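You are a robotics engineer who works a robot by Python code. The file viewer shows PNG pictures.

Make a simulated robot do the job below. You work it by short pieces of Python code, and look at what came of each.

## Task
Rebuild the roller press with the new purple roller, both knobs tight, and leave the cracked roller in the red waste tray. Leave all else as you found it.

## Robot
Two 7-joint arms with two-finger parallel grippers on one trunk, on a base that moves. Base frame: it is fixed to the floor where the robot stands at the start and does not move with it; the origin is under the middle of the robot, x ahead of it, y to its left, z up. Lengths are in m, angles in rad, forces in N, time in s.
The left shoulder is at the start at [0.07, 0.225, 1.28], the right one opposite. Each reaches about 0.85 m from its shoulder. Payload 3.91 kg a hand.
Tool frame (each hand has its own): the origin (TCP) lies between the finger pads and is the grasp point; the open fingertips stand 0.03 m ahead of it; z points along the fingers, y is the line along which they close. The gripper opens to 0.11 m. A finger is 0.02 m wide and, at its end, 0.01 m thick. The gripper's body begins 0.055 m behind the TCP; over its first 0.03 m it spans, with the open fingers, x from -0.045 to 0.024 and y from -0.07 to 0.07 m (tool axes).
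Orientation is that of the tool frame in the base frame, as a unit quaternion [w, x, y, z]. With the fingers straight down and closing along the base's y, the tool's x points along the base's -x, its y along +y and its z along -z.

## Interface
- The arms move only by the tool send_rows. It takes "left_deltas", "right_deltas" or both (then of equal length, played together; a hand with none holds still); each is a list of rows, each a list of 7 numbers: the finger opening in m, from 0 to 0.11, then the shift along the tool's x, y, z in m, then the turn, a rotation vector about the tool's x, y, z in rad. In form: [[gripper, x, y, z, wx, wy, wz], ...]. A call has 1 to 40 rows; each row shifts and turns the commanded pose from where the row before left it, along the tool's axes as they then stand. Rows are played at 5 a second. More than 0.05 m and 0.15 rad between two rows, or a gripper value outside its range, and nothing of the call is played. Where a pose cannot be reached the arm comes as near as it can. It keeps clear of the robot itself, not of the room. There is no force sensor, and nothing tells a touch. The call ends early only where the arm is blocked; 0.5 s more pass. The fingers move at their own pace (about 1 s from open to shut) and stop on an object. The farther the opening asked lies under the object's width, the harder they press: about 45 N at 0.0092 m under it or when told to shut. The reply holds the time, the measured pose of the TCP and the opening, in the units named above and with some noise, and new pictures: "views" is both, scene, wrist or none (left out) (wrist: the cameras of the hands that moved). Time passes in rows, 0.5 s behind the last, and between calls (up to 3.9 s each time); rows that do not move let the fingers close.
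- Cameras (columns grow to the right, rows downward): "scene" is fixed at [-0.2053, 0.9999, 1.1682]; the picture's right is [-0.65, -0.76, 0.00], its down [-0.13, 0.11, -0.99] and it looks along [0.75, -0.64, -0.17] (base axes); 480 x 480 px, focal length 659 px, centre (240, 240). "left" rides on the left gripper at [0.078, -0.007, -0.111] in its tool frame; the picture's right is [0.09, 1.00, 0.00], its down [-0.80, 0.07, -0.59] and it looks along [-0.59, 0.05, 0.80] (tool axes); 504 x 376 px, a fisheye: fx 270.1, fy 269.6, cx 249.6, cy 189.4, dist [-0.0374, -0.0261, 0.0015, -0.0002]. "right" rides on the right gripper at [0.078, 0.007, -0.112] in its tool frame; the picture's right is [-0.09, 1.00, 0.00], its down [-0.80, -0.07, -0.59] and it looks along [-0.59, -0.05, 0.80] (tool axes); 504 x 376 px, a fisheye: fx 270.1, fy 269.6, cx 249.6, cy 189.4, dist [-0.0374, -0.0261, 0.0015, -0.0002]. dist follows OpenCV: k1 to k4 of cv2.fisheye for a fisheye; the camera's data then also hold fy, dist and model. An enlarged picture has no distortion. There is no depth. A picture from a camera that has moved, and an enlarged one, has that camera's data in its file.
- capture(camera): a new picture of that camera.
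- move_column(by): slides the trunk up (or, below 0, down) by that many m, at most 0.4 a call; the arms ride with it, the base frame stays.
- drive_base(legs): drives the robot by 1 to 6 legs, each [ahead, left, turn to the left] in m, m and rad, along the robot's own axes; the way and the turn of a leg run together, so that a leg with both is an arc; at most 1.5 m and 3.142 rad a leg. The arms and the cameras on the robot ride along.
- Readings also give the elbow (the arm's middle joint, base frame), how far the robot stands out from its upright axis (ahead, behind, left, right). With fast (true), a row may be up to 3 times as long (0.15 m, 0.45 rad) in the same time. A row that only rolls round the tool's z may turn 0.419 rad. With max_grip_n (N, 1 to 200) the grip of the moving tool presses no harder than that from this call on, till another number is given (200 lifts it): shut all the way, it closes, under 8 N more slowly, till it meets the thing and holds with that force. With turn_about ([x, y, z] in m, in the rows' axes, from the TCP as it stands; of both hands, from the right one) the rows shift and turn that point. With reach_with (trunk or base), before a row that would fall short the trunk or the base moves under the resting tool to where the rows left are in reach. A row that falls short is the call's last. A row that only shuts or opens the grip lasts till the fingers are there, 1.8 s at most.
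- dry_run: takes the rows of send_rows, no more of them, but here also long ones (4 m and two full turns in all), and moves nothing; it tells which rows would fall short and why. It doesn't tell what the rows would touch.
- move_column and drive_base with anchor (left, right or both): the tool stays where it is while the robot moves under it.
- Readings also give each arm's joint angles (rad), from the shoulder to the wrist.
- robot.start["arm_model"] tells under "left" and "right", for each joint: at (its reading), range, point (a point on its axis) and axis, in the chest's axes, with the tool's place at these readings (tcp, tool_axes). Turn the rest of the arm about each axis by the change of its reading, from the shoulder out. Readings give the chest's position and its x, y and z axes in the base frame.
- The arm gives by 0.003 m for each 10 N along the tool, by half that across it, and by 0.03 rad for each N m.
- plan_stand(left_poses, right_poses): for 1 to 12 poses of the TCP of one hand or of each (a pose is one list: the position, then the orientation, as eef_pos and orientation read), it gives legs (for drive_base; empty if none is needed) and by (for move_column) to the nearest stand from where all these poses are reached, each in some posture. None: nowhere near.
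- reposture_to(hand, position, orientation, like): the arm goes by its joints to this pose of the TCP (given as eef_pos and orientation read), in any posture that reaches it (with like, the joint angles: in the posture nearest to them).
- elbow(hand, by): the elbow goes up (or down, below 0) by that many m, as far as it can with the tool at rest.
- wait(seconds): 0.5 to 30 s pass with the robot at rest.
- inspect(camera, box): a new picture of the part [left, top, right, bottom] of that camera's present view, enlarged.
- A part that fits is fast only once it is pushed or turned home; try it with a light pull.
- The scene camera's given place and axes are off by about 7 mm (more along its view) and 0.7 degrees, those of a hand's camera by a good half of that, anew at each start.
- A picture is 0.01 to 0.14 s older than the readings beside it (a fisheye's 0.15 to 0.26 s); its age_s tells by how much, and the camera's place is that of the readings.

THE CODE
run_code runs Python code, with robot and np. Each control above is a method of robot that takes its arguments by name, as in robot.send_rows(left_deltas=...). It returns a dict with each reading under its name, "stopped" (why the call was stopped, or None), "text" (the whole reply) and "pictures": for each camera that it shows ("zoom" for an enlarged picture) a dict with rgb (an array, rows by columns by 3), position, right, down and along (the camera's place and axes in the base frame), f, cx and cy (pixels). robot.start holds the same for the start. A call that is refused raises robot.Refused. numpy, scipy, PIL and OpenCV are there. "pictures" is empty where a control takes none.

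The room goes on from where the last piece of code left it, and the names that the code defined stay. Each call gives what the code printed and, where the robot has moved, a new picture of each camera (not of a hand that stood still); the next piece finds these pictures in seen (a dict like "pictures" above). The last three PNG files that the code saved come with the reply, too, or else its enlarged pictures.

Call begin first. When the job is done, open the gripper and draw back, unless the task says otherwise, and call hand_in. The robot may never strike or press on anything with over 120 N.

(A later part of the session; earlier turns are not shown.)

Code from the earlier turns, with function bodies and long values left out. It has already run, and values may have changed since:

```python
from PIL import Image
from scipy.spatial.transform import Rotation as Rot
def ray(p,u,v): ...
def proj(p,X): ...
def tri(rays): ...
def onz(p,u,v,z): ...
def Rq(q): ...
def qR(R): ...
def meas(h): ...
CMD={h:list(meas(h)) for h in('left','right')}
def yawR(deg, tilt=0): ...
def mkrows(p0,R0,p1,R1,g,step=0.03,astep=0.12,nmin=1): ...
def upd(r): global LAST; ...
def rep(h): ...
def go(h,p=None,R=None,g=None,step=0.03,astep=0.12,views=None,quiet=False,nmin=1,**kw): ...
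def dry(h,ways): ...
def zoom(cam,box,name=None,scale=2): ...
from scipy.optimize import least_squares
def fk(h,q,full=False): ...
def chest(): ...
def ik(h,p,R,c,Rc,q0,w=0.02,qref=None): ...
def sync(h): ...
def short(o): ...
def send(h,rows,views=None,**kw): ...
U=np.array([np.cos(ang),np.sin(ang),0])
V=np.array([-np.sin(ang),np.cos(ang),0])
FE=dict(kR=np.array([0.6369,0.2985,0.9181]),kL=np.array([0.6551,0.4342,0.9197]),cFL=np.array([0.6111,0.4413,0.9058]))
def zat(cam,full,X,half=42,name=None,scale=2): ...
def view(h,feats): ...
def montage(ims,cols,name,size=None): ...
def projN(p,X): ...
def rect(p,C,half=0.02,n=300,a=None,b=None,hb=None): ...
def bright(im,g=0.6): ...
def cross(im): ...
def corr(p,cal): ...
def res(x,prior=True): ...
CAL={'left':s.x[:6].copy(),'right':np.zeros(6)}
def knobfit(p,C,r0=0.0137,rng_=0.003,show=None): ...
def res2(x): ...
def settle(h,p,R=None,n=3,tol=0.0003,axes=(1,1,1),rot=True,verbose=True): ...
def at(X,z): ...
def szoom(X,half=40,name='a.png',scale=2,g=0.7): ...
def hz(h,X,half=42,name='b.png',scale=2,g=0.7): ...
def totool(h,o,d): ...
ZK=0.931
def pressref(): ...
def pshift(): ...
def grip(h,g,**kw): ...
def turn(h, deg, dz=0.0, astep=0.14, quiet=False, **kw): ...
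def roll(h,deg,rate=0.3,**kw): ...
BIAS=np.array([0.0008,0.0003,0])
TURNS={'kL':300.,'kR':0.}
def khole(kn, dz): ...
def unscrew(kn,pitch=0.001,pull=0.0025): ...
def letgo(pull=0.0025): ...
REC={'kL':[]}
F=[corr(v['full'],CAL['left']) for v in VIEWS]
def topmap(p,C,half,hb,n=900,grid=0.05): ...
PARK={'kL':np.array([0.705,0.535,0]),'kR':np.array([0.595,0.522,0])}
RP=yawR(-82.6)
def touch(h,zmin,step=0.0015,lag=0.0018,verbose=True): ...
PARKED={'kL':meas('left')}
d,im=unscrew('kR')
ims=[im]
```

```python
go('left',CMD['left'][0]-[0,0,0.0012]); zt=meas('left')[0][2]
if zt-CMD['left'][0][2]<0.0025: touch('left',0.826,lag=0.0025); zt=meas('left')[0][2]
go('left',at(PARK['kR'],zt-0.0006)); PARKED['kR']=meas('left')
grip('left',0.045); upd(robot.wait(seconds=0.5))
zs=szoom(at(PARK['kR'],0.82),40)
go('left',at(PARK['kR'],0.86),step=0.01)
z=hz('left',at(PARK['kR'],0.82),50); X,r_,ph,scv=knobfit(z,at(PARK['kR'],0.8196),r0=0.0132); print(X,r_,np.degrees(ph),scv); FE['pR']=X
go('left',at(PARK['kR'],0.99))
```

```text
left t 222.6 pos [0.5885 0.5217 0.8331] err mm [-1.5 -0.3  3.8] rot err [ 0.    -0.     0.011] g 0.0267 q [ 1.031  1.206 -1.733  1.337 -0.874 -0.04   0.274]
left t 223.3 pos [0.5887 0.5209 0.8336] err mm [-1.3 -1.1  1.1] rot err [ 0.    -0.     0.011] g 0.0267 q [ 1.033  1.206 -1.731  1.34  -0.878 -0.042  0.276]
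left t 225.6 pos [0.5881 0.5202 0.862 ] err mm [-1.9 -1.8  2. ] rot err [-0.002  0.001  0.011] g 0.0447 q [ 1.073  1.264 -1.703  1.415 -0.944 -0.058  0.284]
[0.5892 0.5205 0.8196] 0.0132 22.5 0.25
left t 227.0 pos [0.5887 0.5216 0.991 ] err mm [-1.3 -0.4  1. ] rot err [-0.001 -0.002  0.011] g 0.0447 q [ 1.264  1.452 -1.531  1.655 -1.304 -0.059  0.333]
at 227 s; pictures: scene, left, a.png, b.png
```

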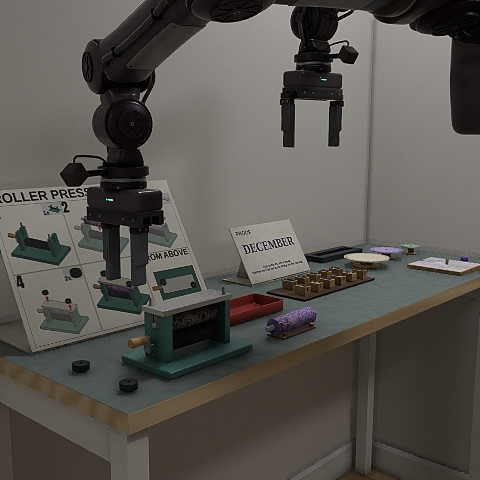

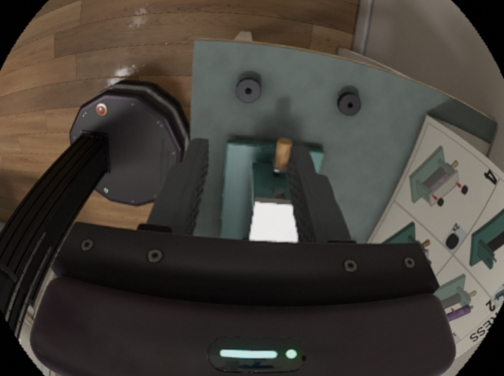

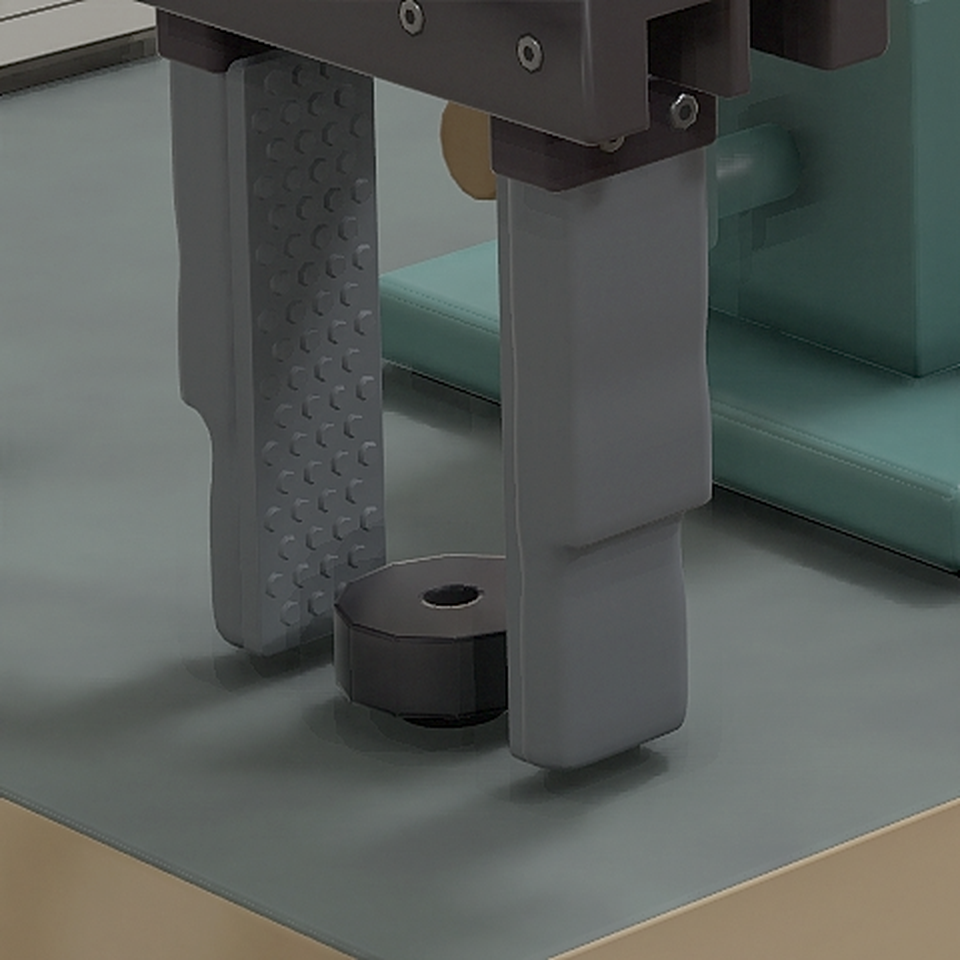

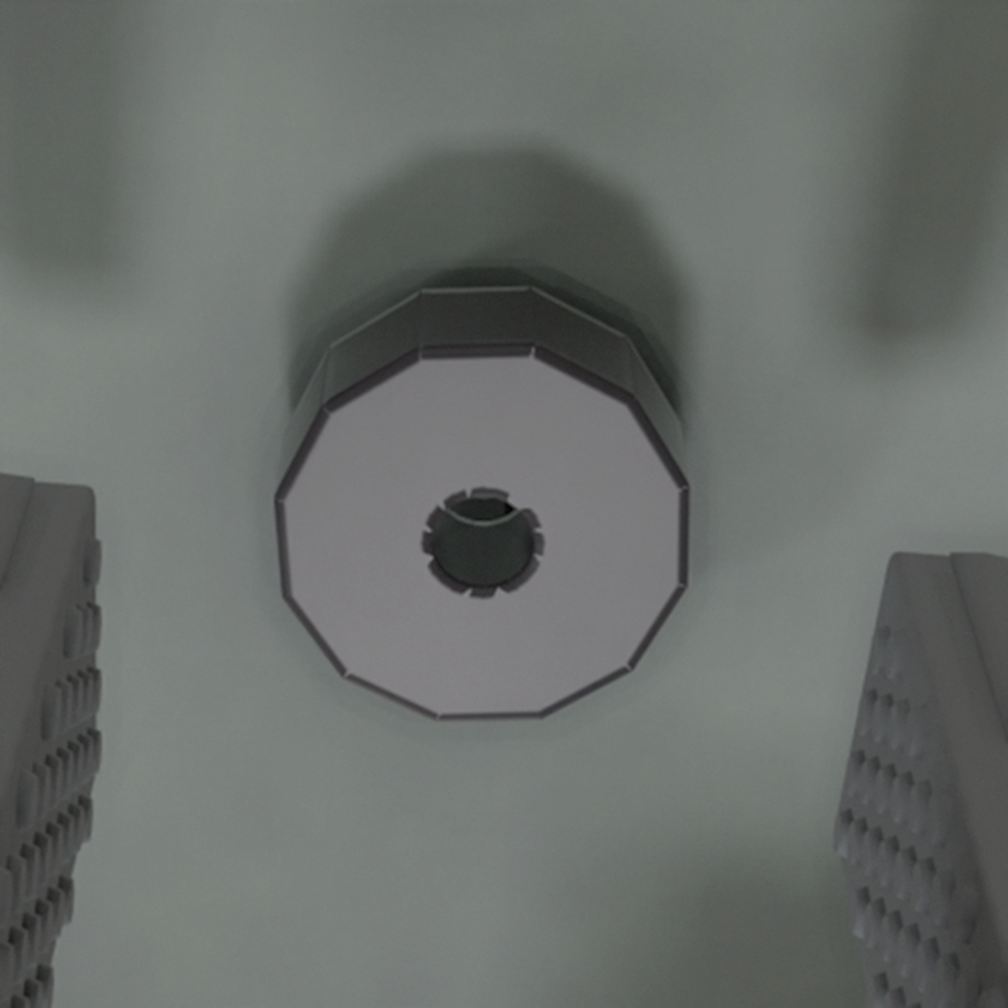

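```python
def hz(h,X,half=42,name='b.png',scale=2,g=0.7,wait=True):
    if wait: upd(robot.wait(seconds=0.5))
    full=robot.capture(camera=h)['pictures'][h]
    z=zat(h,corr(full,CAL[h]),X,half)
    if name: im=Image.fromarray(bright(z['rgb'],g)); im.resize((int(im.width*scale),int(im.height*scale)),Image.LANCZOS).save(name)
    return corr(z,CAL[h])
print('stand foot',onz(F[7],403,178,0.0),'cabinet',onz(F[1],957-504,100,0))
PCEN=np.array([0.6488,0.367,0])
kl=[at(PCEN,0.915),at(PCEN,1.02),at(FE['kR'],0.98),at(FE['kL'],0.98),at(PARK['kL'],0.83),at(PARK['kR'],0.83),[0.62,0.62,1.0]]
kr=[at(PCEN,0.89),at(PCEN,1.0),[0.635,0.125,0.84],[0.785,0.13,0.84],[0.785,0.13,0.98]]
for bx,by,bz,hd in [(0.19,0.2,1.35,0),(0.2,0.26,1.35,0),(0.2,0.26,1.32,0),(0.2,0.22,1.32,0.125),(0.22,0.26,1.32,0.125)]:
    print(bx,by,bz,hd); Rc_=Rot.from_euler('z',hd)
    for h,ks,q0,yw in (('left',kl,[1.4,1.0,-1.8,1.6,-1.2,0,0.5],-82.8),('right',kr,[1.9,0.2,-2.1,1.2,-0.9,0.6,-1.5],97.2)):
        out=[]
        for k in ks:
            q1,e,m=ik(h,k,yawR(yw),np.array([bx,by,bz]),Rc_,np.array(q0)); out.append((round(float(m[:6].min()),2),int(m[:6].argmin())+1,round(float(e),2)))
            if k is ks[0]: qq=q1
        print('  ',h,out,np.round(qq,2))
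```

```text
stand foot [-0.2591  1.0443  0.    ] cabinet [0.8733 1.4585 0.    ]
0.19 0.2 1.35 0
   left [(0.35, 5, 0.0), (0.31, 5, 0.0), (0.35, 5, 0.0), (0.3, 5, 0.0), (0.42, 5, 0.0), (0.46, 5, 0.0), (0.19, 5, 0.0)] [ 1.42  0.62 -1.94  1.59 -1.11 -0.13  1.09]
   right [(0.0, 2, 0.04), (0.0, 2, 0.04), (0.37, 5, 0.0), (0.0, 3, 0.01), (0.29, 5, 0.0)] [ 0.61 -0.4  -0.65  0.76 -0.68 -1.42 -0.27]
0.2 0.26 1.35 0
   left [(0.36, 5, 0.0), (0.34, 5, 0.0), (0.36, 5, 0.0), (0.32, 5, 0.0), (0.41, 5, 0.0), (0.44, 5, 0.0), (0.2, 5, 0.0)] [ 1.44  0.46 -1.97  1.57 -1.11 -0.12  1.24]
   right [(0.16, 2, 0.0), (0.18, 2, 0.0), (0.39, 5, 0.0), (0.4, 5, 0.0), (0.31, 5, 0.0)] [ 1.23 -0.25 -1.83  0.85 -1.23 -0.13  1.  ]
0.2 0.26 1.32 0
   left [(0.35, 5, 0.0), (0.34, 5, 0.0), (0.36, 5, 0.0), (0.31, 5, 0.0), (0.39, 5, 0.0), (0.4, 5, 0.0), (0.15, 5, 0.0)] [ 1.55  0.46 -2.02  1.65 -1.11 -0.05  1.3 ]
   right [(0.17, 2, 0.0), (0.19, 2, 0.0), (0.37, 5, 0.0), (0.33, 5, 0.0), (0.31, 5, 0.0)] [ 1.36 -0.23 -1.92  0.98 -1.21  0.    1.12]
0.2 0.22 1.32 0.125
   left [(0.35, 5, 0.0), (0.35, 5, 0.0), (0.37, 5, 0.0), (0.32, 5, 0.0), (0.38, 5, 0.0), (0.4, 5, 0.0), (0.2, 5, 0.0)] [ 1.55  0.39 -2.02  1.56 -1.11 -0.02  1.18]
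   right [(0.21, 2, 0.0), (0.23, 2, 0.0), (0.37, 5, 0.0), (0.34, 5, 0.0), (0.31, 5, 0.0)] [ 1.38 -0.2  -1.93  0.98 -1.2   0.02  1.21]
0.22 0.26 1.32 0.125
   left [(0.36, 5, 0.0), (0.37, 5, 0.0), (0.37, 5, 0.0), (0.34, 5, 0.0), (0.38, 5, 0.0), (0.39, 5, 0.0), (0.21, 5, 0.0)] [ 1.55  0.3  -2.03  1.61 -1.11 -0.03  1.3 ]
   right [(0.31, 5, 0.0), (0.35, 5, 0.0), (0.37, 5, 0.0), (0.36, 5, 0.0), (0.31, 5, 0.0)] [ 1.43 -0.04 -1.97  1.26 -1.15 -0.02  1.33]
at 227 s; pictures: none, as the robot has not moved
```

```python
go('left',[0.56,0.45,1.03],quiet=True)
o=robot.drive_base(legs=[[0.02,0.22,0.0],[0,0,0.127]]); upd(o); print(o['stopped'],o['robot x, y, heading'],o['stands out']); sync('left'); sync('right'); rep('left'); rep('right')
o=robot.move_column(by=-0.02); upd(o); sync('left'); sync('right'); print(o['chest position'])
def yawof(R): x=R.apply([-1,0,0]); return np.degrees(np.arctan2(x[1],x[0]))
print(yawof(CMD['left'][1]),yawof(CMD['right'][1]))
```

```text
None [0.208, 0.2622, 0.131] [0.486, 0.265, 0.593, 0.283]
left t 231.2 pos [0.5201 0.7161 1.0308] err mm [0. 0. 0.] rot err [0. 0. 0.] g 0.0447 q [ 1.293  1.506 -1.459  1.976 -1.424 -0.082  0.602]
right t 231.2 pos [0.637  0.3784 1.1758] err mm [0. 0. 0.] rot err [0. 0. 0.] g 0.1102 q [ 2.304 -0.044 -2.112  1.648 -0.937  0.686 -3.002]
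[0.2123, 0.2645, 1.3316]
-74.56451038545703 7.452738179385242
at 232 s; pictures: scene, right, left
```

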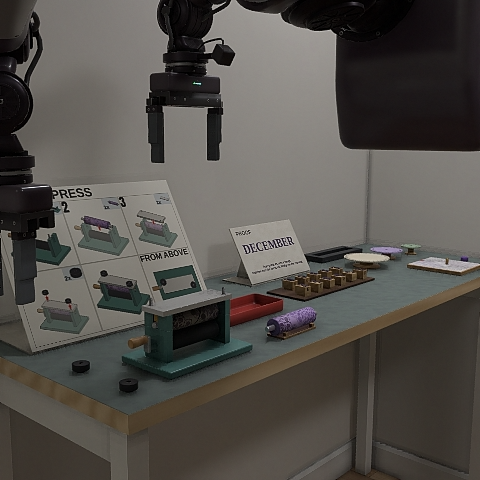

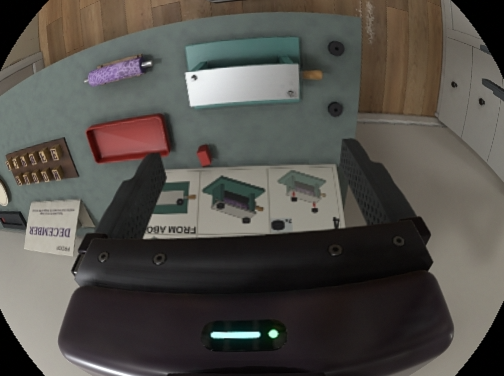

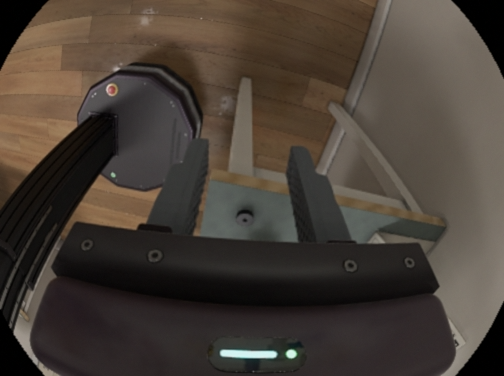

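```python
FE['cFR']=FE['cFL']+V*((FE['cBR']-FE['cFL'])@V); FE['cBL']=FE['cBR']-V*((FE['cBR']-FE['cFL'])@V)
dry('right',[(at(PCEN,1.02),yawR(-5)),(at(PCEN,1.0),yawR(-95)),(at(PCEN,1.0),yawR(-185)),(at(PCEN,1.0),yawR(-262.8)),(at(PCEN,0.885),yawR(-262.8))])
RV=[]
for yw,zz,off in [(-5,1.06,0.0),(-55,1.01,0.012),(-105,1.02,0.012),(-155,0.99,0.012),(-205,1.04,0.0),(-262.8,1.0,0.012)]:
    R=yawR(yw); p=PCEN+R.apply([off,0,0]); p[2]=zz
    go('right',p,R,astep=0.14)
    upd(robot.wait(seconds=0.5))
    RV.append(view('right',['cFL','cFR','cBL','cBR']))
ims=[]
for n in ['cFL','cFR','cBL','cBR']:
    for v in RV: ims.append(cross(bright(rect(v['z'][n],FE[n],0.02,250))) if n in v['z'] else np.zeros((250,250,3),np.uint8))
montage(ims,6,'a.png')
```

```text
every row is in reach
right t 233.9 pos [0.6474 0.3645 1.0589] err mm [-1.4 -2.5 -1.1] rot err [ 0.004 -0.002  0.005] g 0.1102 q [ 2.084 -0.058 -2.199  1.628 -0.881  0.471 -2.808]
right t 236.1 pos [0.6398 0.375  1.0111] err mm [-2.1 -1.8  1.1] rot err [ 0.004 -0.     0.001] g 0.1102 q [ 1.862 -0.051 -2.107  1.545 -1.021  0.302 -2.023]
right t 238.4 pos [0.6509 0.3773 1.0204] err mm [-1.  -1.3  0.4] rot err [ 0.002  0.004 -0.002] g 0.1102 q [ 1.761 -0.007 -1.962  1.47  -1.194  0.227 -1.264]
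right t 240.6 pos [0.6595 0.3708 0.9903] err mm [-0.2 -1.3  0.3] rot err [-0.001  0.004  0.001] g 0.1102 q [ 1.66   0.012 -1.927  1.414 -1.23   0.141 -0.471]
right t 243.0 pos [0.6462 0.3658 1.0404] err mm [-2.6 -1.2  0.4] rot err [-0.002  0.002  0.005] g 0.1102 q [ 1.801  0.04  -1.934  1.539 -1.223  0.239  0.494]
right t 245.5 pos [0.6485 0.3546 1.0023] err mm [-1.8 -0.5  2.3] rot err [ 0.    -0.     0.006] g 0.1102 q [ 1.693  0.072 -1.93   1.524 -1.225  0.134  1.456]
at 246 s; pictures: scene, right, a.png
```

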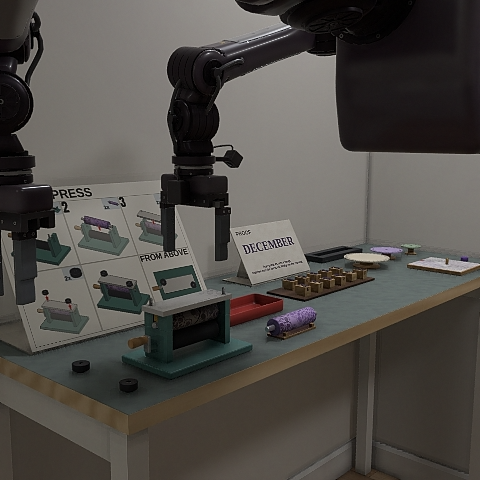

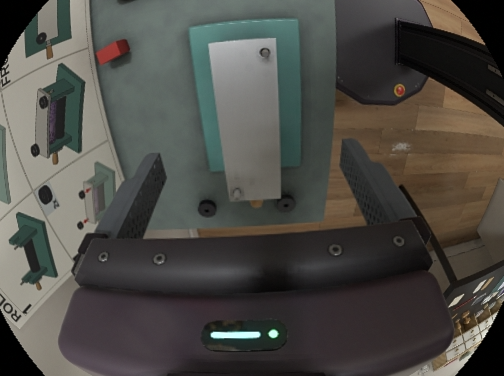

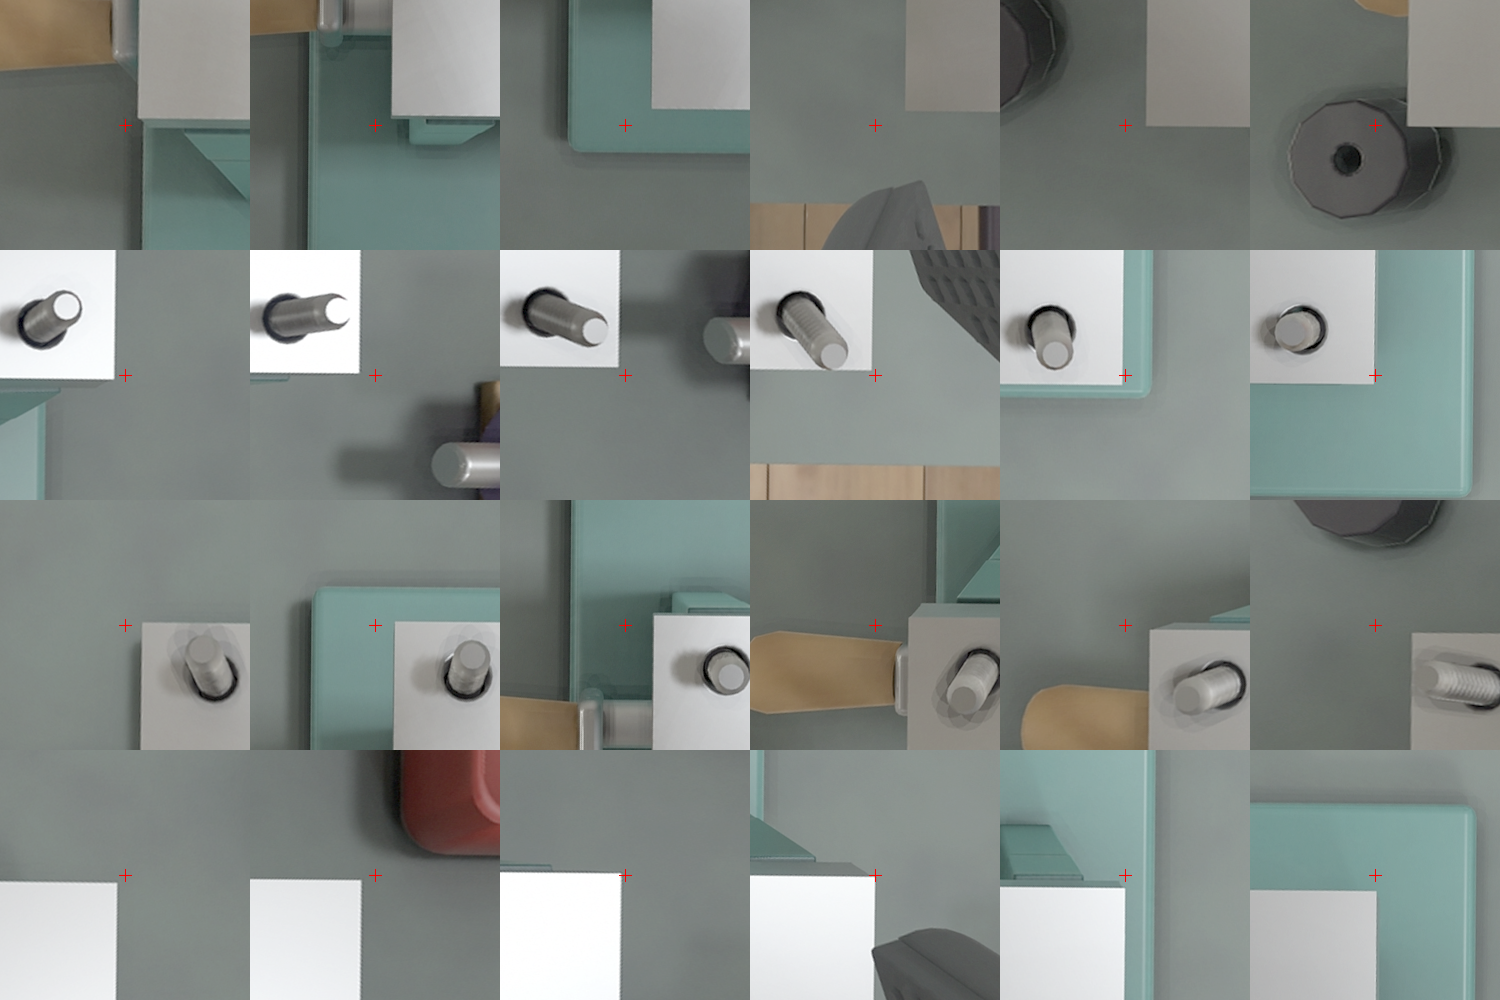

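```python
ro=dict(cFL=[(139,119),(141.5,115.5),(152.5,109),(155.5,110),(146,126),(158,126)],cFR=[(114,129.5),(109,123.5),(118.5,117),(121.5,120),(122,134.5),(124.5,134)],
cBL=[(142,123),(145,121.5),(153.5,115),(158,117),(150,129),(162,132)],cBR=[(117,133),(111,130),(121,123),(124.5,127),(125,138),(126,141)])
ROB=[(n,i,RV[i]['z'][n],projN(RV[i]['z'][n],FE[n]-V*(o[0]-125)*.00016-U*(o[1]-125)*.00016)) for n,l in ro.items() for i,o in enumerate(l)]
BC=(FE['cFL']+FE['cBR'])/2
def res3(x):
    cal=x[:6]; E=x[10:].reshape(-1,6); out=[]
    for n,i,z,uv in ROB:
        X=BC+x[6:9]+Rot.from_euler('z',x[9]).apply(FE[n]-BC)
        o,d=ray(corr(z,cal),*uv); c0=RV[i]['pose'][0]+np.array([0,0,0.13]); Re=Rot.from_rotvec(E[i,3:])
        o=c0+Re.apply(o-c0)+E[i,:3]; d=Re.apply(d); Y=o+d*(X[2]-o[2])/d[2]; out+=list((Y-X)[:2]/0.00025)
    return np.r_[out,cal[:3]/0.003,cal[3:]/0.005,x[8]/0.002,(E[:,:3]/0.0003).ravel(),(E[:,3:]/0.002).ravel()]
s3=least_squares(res3,np.zeros(10+36),x_scale=0.001); sd=np.sqrt(np.diag(np.linalg.inv(s3.jac.T@s3.jac)))
print(s3.x[:10],sd[:10],s3.cost); print(np.round(s3.x[10:].reshape(-1,6)*1000,1))
CAL['right']=s3.x[:6].copy(); DR=s3.x[6:9].copy(); DYAW=s3.x[9]
RR=yawR(-262.8)
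go('right',[0.65,0.13,1.0],RR); upd(robot.wait(seconds=0.5))
f1=corr(robot.capture(camera='right')['pictures']['right'],CAL['right']); zr1=hz('right',[0.635,0.125,0.83],80,name='a.png',wait=False)
go('right',[0.72,0.14,0.98],RR); upd(robot.wait(seconds=0.5))
f2=corr(robot.capture(camera='right')['pictures']['right'],CAL['right']); zr2=hz('right',[0.635,0.125,0.83],80,name='b.png',wait=False); zt2=hz('right',[0.785,0.13,0.82],100,name='c.png',wait=False)
```

```text
[-0.0009  0.0005 -0.0052 -0.0028 -0.0007  0.0003  0.0001 -0.0017 -0.002  -0.01  ] [0.0008 0.0012 0.0014 0.0026 0.0036 0.0042 0.0002 0.0002 0.0017 0.005 ] 33.48988347624941
[[ 0.1 -0.  -0.1 -0.3 -0.7  0.6]
 [ 0.   0.   0.1 -0.9 -0.4 -0.7]
 [-0.1  0.2  0.2  0.4  0.9 -0.6]
 [-0.1 -0.  -0.  -0.  -0.3  0.8]
 [ 0.  -0.2 -0.3 -2.2 -1.4  0.1]
 [ 0.   0.   0.1  1.1 -0.1 -0.2]]
right t 248.1 pos [0.6483 0.1293 0.9988] err mm [-1.7 -0.7 -1.2] rot err [ 0.    -0.     0.003] g 0.1102 q [ 1.803  0.78  -2.08   1.991 -1.19   0.01   1.173]
right t 249.6 pos [0.7179 0.1404 0.9789] err mm [-2.1  0.4 -1.1] rot err [-0.002  0.004  0.004] g 0.1102 q [ 1.745  0.637 -2.093  1.684 -1.141  0.091  1.031]
at 250 s; pictures: scene, right, a.png, b.png, c.png
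```

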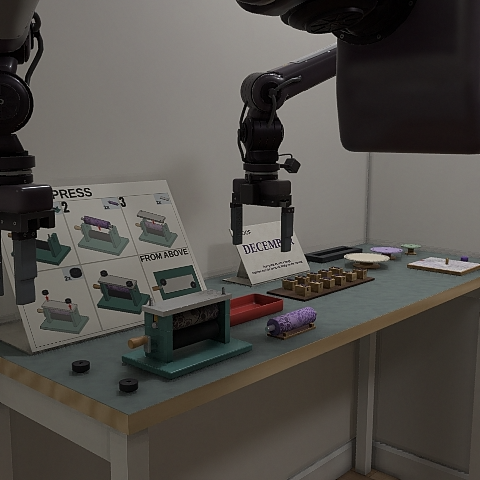

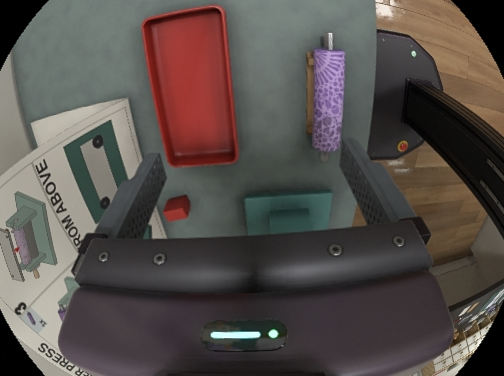

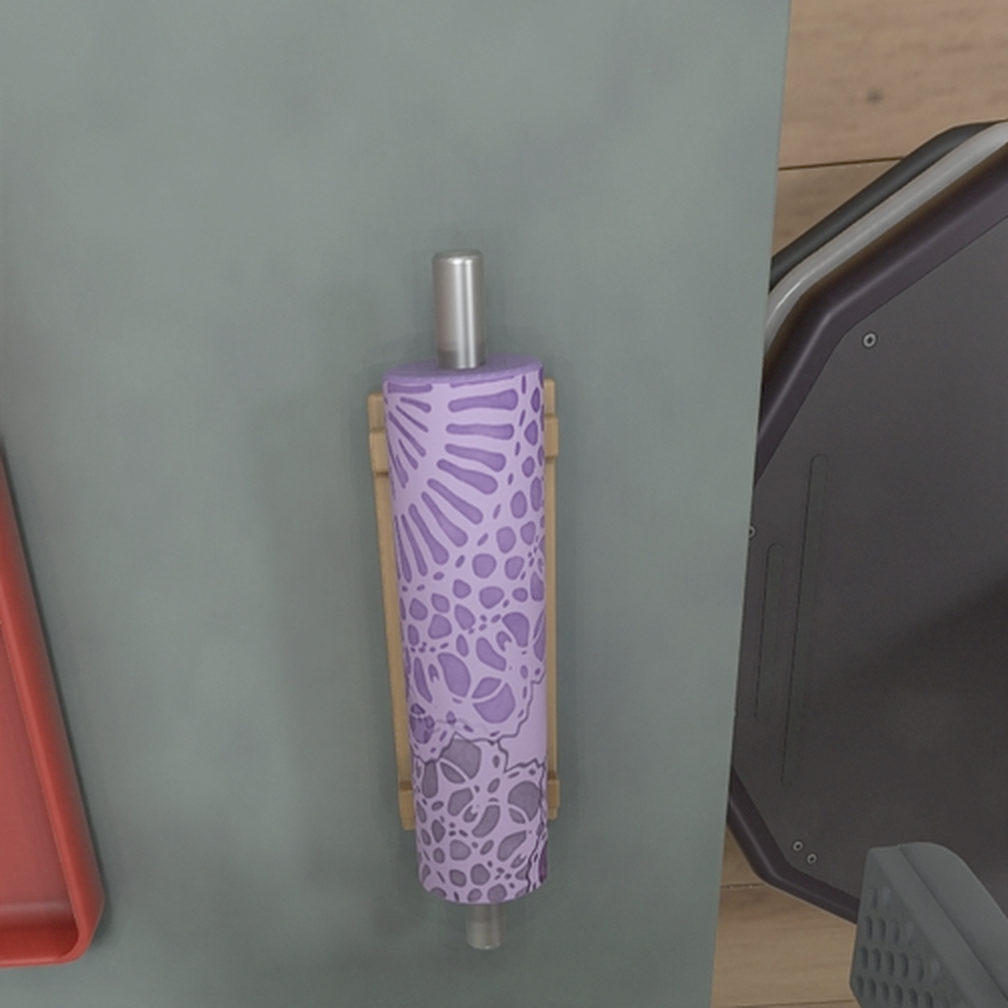

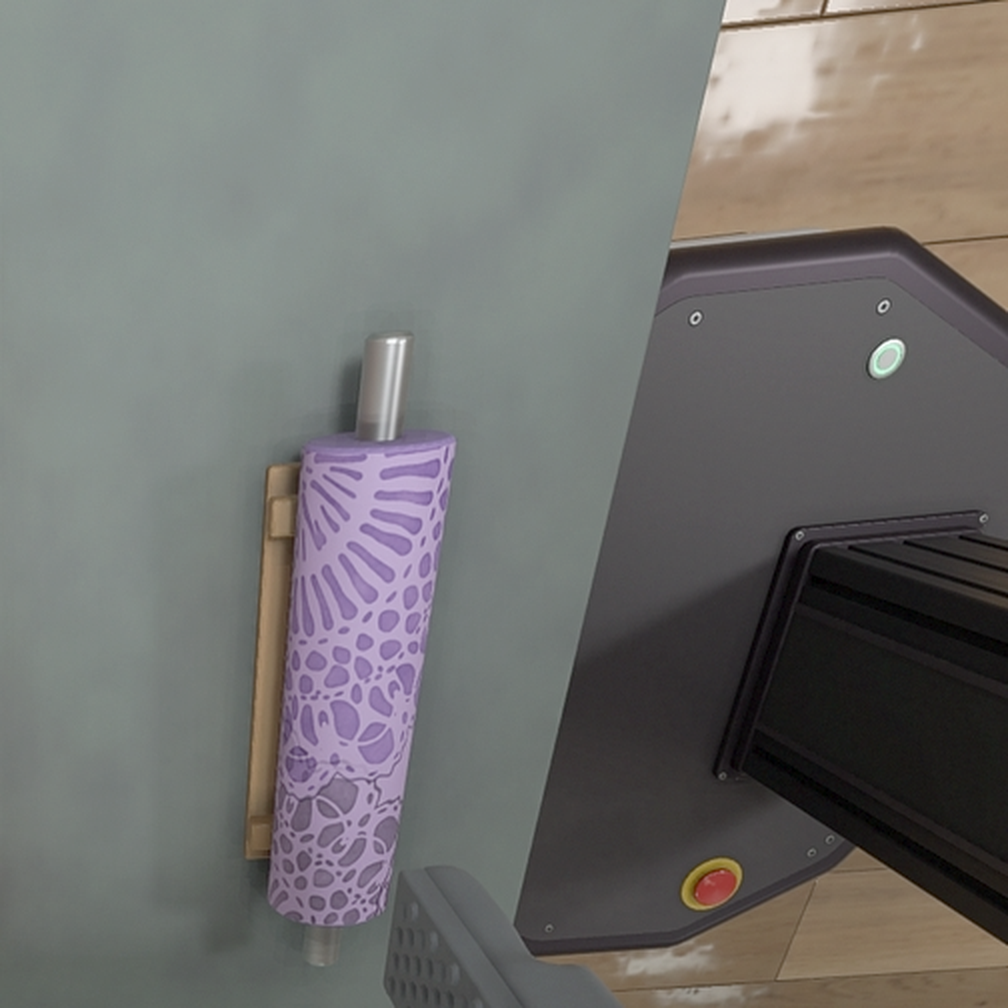

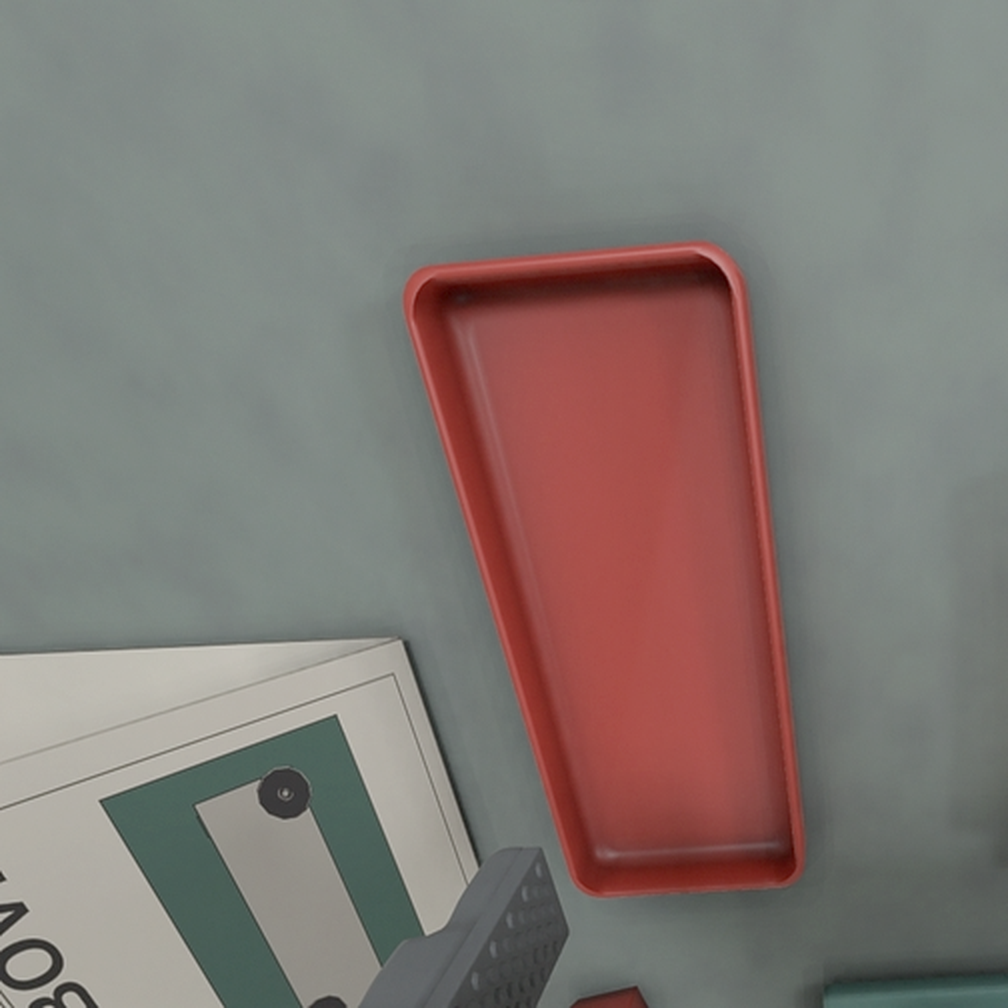

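```python
def T2(a,pa,b,pb,s=2): 
    X,e=tri([ray(pa,a[0]/s,a[1]/s),ray(pb,b[0]/s,b[1]/s)]); return X,np.round(np.array(e)*1000,1)
print('near axle end',T2((457.5,256),zr1,(389,337),zr2))
print('near face',T2((463,370),zr1,(378,442),zr2))
print('far axle end',T2((484,936),zr1,(319,953),zr2))
print('tray rim corners')
for a,b in [((412,268),None),((742,243),None),((803,886),None),((577,897),None)]:
    print(onz(zt2,a[0]/2,a[1]/2,0.83))
ims=[cross(bright(rect(p,[0.634,0.128,0.826],0.1,1000,hb=0.03),0.7)) for p in (zr1,zr2)]
montage(ims,1,'a.png')
ims=[topmap(p,[0.78,0.13,0.828],0.13,0.08,900,0.02) for p in (f1,f2)]
montage(ims,1,'b.png')
```

```text
near axle end (array([0.6434, 0.0618, 0.8256]), array([0.2, 0.2]))
near face (array([0.6411, 0.0807, 0.8259]), array([0.2, 0.2]))
far axle end (array([0.6274, 0.208 , 0.8276]), array([0.5, 0.5]))
tray rim corners
[0.8272 0.0489 0.83  ]
[0.7468 0.041  0.83  ]
[0.7294 0.2198 0.83  ]
[0.8126 0.2279 0.83  ]
at 250 s; pictures: a.png, b.png
```

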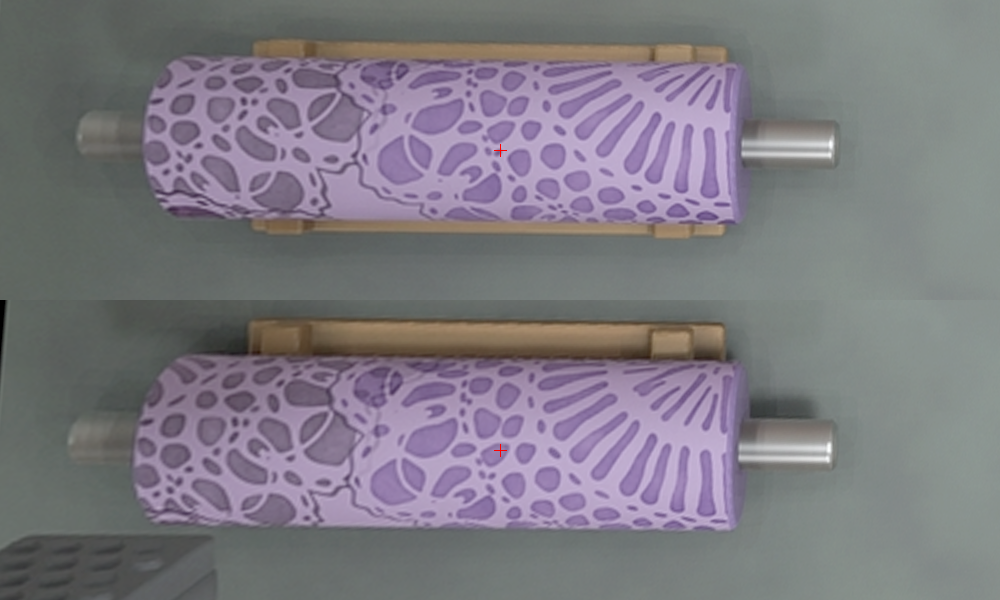

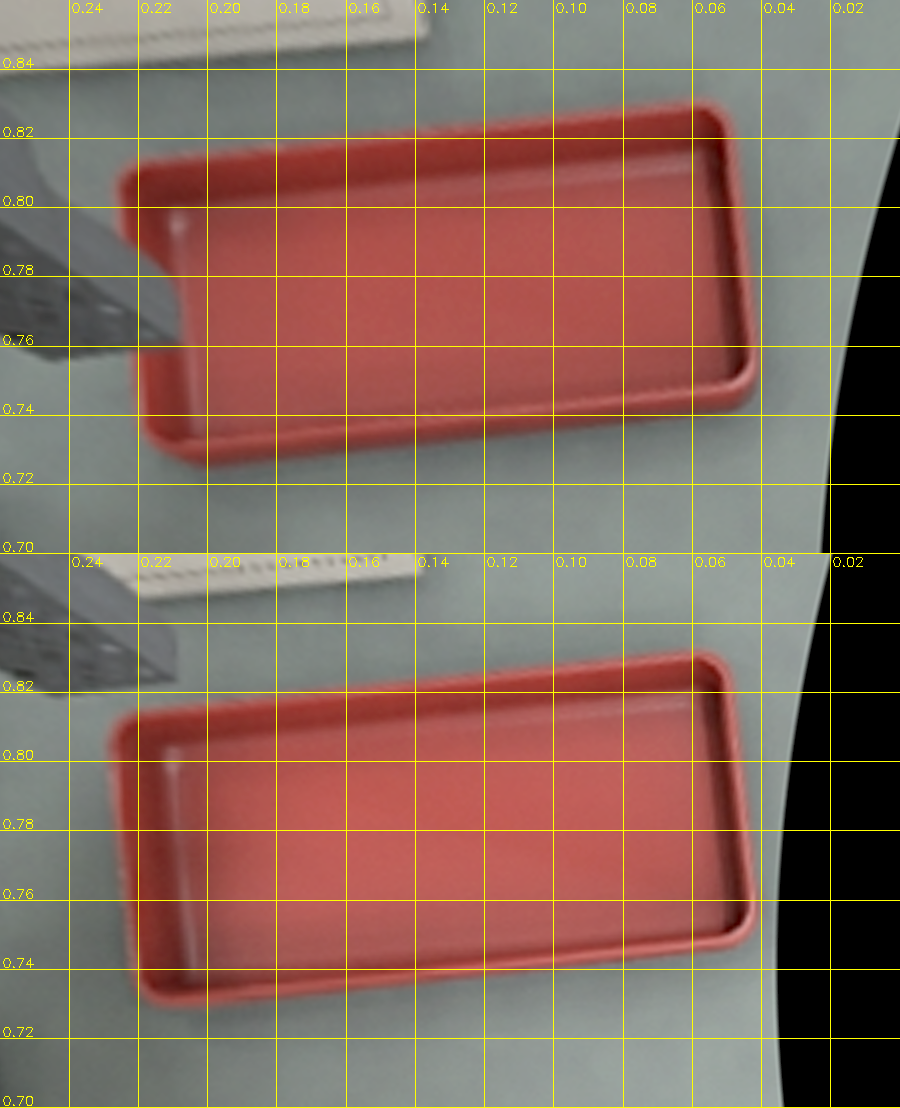

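```python
NEWR=np.array([0.6352,0.1363,0.826]); TRAY=np.array([0.781,0.135,0.808])
RB=yawR(-83.2)
go('left',[0.62,0.55,1.03],RB,g=0.075,quiet=True)
LV=[]
for p_ in (at(PCEN,1.01)+V*0.015,at(PCEN,0.97)):
    go('left',p_,RB); upd(robot.wait(seconds=0.5)); LV.append(view('left',['cFL','cFR','cBL','cBR']))
ims=[]
for v in LV:
    for n in ['cFL','cFR','cBL','cBR']: ims.append(cross(bright(rect(corr(v['z'][n],CAL['left']),FE[n],0.02,375))) if n in v['z'] else np.zeros((375,375,3),np.uint8))
montage(ims,4,'a.png')
```

```text
left t 254.7 pos [0.645  0.3828 1.0108] err mm [-1.9  0.9  0.8] rot err [-0.001  0.001  0.004] g 0.0747 q [ 1.728  0.387 -1.944  1.752 -1.234  0.086  1.342]
left t 256.7 pos [0.6491 0.3685 0.9714] err mm [0.3 1.5 1.4] rot err [-0.001  0.001  0.006] g 0.0747 q [ 1.669  0.312 -1.998  1.677 -1.164  0.049  1.346]
at 257 s; pictures: scene, left, a.png
```

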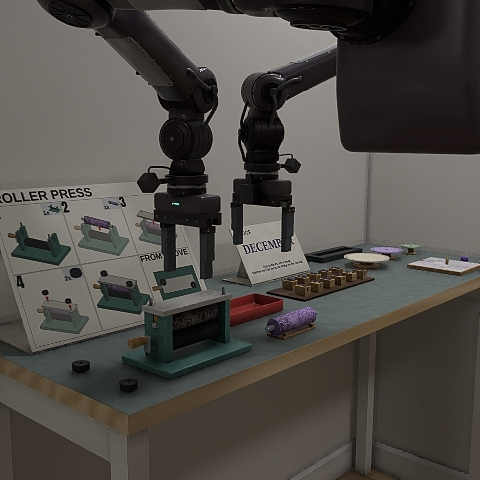

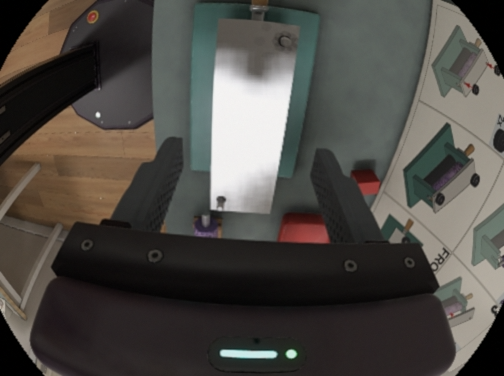

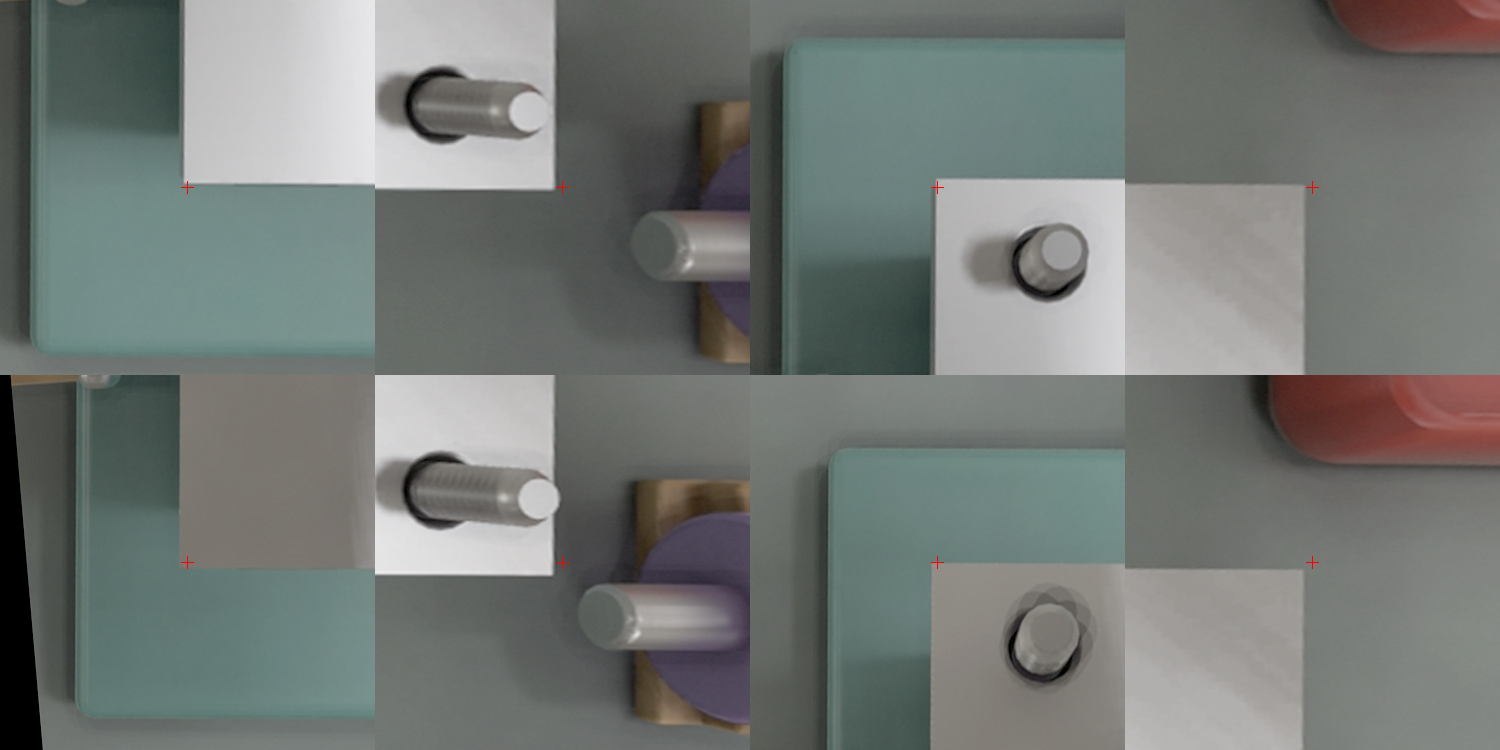

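```python
RB=yawR(-83.1); BARC=PCEN+V*0.0006-U*0.0003
PR0=pressref()
go('left',at(BARC,0.935)+[0.0005,-0.0005,0],RB,step=0.015)
go('left',at(BARC,0.912)+[0.0005,-0.0005,0],RB,step=0.008)
grip('left',0.0,max_grip_n=15); rep('left')
grip('left',0.0,max_grip_n=40); rep('left'); pshift()
BAR0=meas('left'); BARCMD=list(CMD['left'])
zb0=hz('left',FE['kL']-[0,0,0.0136],name=None); zb1=hz('left',FE['kR']-[0,0,0.0136],name=None,wait=False)
BREC=[(meas('left'),list(CMD['left']),zb0,zb1,szoom(FE['kL']+[0,0,-0.005],name=None),szoom(FE['kR']+[0,0,-0.005],name=None))]
def barrec():
    z0=hz('left',FE['kL']-[0,0,0.0136],name=None)
    BREC.append((meas('left'),list(CMD['left']),z0,None,szoom(FE['kL']+[0,0,-0.005],name=None),szoom(FE['kR']+[0,0,-0.005],name=None)))
for dz in (0.003,0.003):
    go('left',CMD['left'][0]+[0,0,dz],nmin=2); pshift()
barrec()
montage([bright(b[k]['rgb'],0.7) for b in BREC for k in (2,4,5)],3,'a.png',(500,500))
```

```text
left t 258.3 pos [0.6497 0.3681 0.9351] err mm [0.8 1.  0.1] rot err [-0.001  0.001  0.003] g 0.0747 q [ 1.597  0.29  -2.032  1.618 -1.114  0.002  1.314]
left t 259.9 pos [0.6488 0.3681 0.9126] err mm [-0.1  1.   0.6] rot err [-0.001  0.001  0.004] g 0.0747 q [ 1.552  0.276 -2.053  1.578 -1.08  -0.024  1.292]
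left t 262.4 pos [0.6485 0.3681 0.9128] err mm [-0.4  1.   0.8] rot err [-0.001  0.001  0.004] g 0.0515 q [ 1.55   0.278 -2.051  1.58  -1.082 -0.026  1.29 ]
left t 262.6 pos [0.6486 0.3682 0.9129] err mm [-0.3  1.1  0.9] rot err [-0.003  0.003  0.004] g 0.0514 q [ 1.55   0.278 -2.051  1.578 -1.082 -0.024  1.29 ]
press shift in scene mm [(0.17, 0.14, 0.943), (0.0, -0.0, 1.0)]
left t 263.8 pos [0.6483 0.3674 0.9146] err mm [-0.6  0.3 -0.4] rot err [-0.003  0.003  0.001] g 0.0515 q [ 1.553  0.278 -2.047  1.58  -1.087 -0.023  1.292]
press shift in scene mm [(0.17, 0.13, 0.941), (-0.0, -0.01, 1.0)]
left t 264.5 pos [0.6484 0.369  0.9167] err mm [-0.5  1.9 -1.3] rot err [-0.003  0.003  0.001] g 0.0515 q [ 1.559  0.279 -2.044  1.585 -1.093 -0.021  1.293]
press shift in scene mm [(0.17, 0.12, 0.943), (0.0, -0.0, 1.0)]
at 265 s; pictures: scene, left, a.png
```

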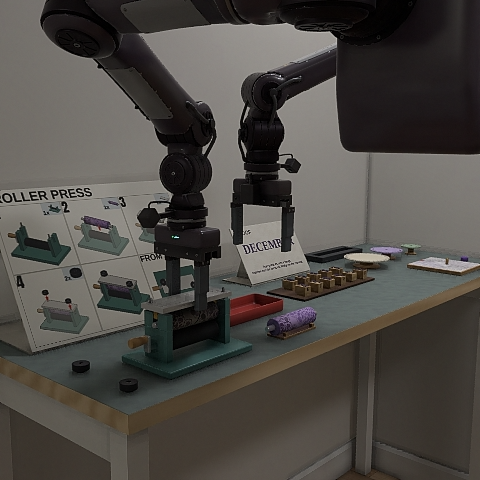

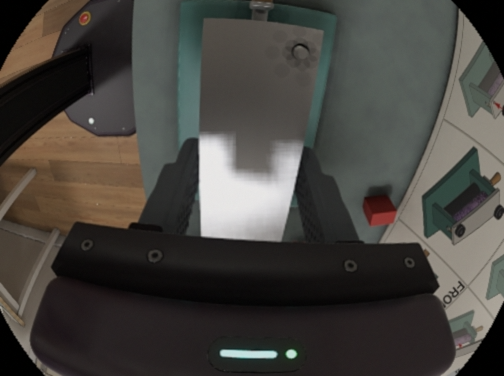

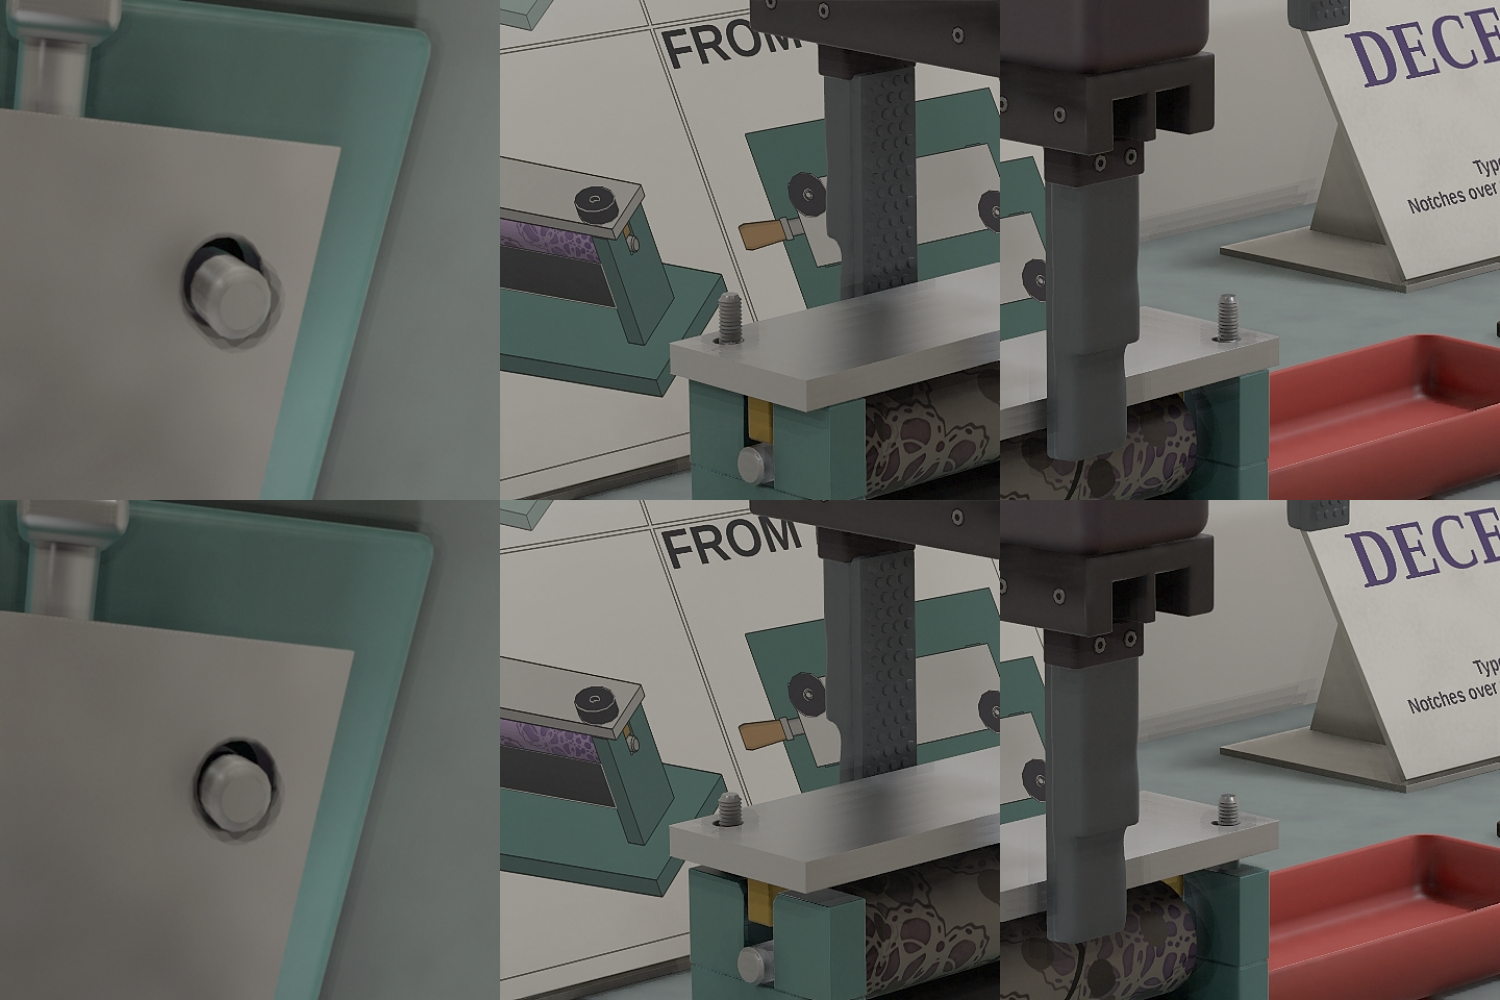

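```python
go('left',CMD['left'][0]+[0,-0.001,0.004],nmin=2)
for dz in (0.005,0.005,0.005,0.006):
    go('left',CMD['left'][0]+[0,0,dz],nmin=3); barrec()
pshift()
go('left',CMD['left'][0]+[0,0,0.04],step=0.01); 
montage([bright(b[k]['rgb'],0.7) for b in BREC[2:] for k in (2,4,5)],3,'a.png',(420,420))
zs=szoom(at(PCEN,0.93),70,name='b.png')
```

```text
left t 265.8 pos [0.6494 0.3681 0.9221] err mm [0.5 2.  0.1] rot err [-0.003 -0.     0.001] g 0.0515 q [ 1.566  0.283 -2.037  1.592 -1.101 -0.016  1.299]
left t 266.7 pos [0.6493 0.3685 0.9279] err mm [0.4 2.4 0.9] rot err [-0.003 -0.     0.001] g 0.0515 q [ 1.576  0.286 -2.03   1.604 -1.112 -0.012  1.304]
left t 268.2 pos [0.6493 0.3677 0.9321] err mm [0.4 1.6 0.1] rot err [-0.003 -0.     0.001] g 0.0515 q [ 1.609  0.284 -2.046  1.623 -1.103  0.012  1.323]
left t 269.8 pos [0.6492 0.3676 0.938 ] err mm [0.3 1.5 1. ] rot err [-0.003 -0.     0.001] g 0.0515 q [ 1.618  0.29  -2.039  1.632 -1.112  0.017  1.326]
left t 271.1 pos [0.648  0.3683 0.9432] err mm [-0.9  2.2  0.2] rot err [-0.001  0.001  0.001] g 0.0515 q [ 1.628  0.295 -2.032  1.642 -1.122  0.023  1.332]
press shift in scene mm [(0.09, 0.08, 0.961), (-0.02, 0.0, 1.0)]
left t 273.0 pos [0.6469 0.369  0.9832] err mm [-2.   2.9  0.2] rot err [-0.003 -0.     0.001] g 0.0515 q [ 1.696  0.326 -1.976  1.703 -1.192  0.068  1.356]
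at 273 s; pictures: scene, left, a.png, b.png
```

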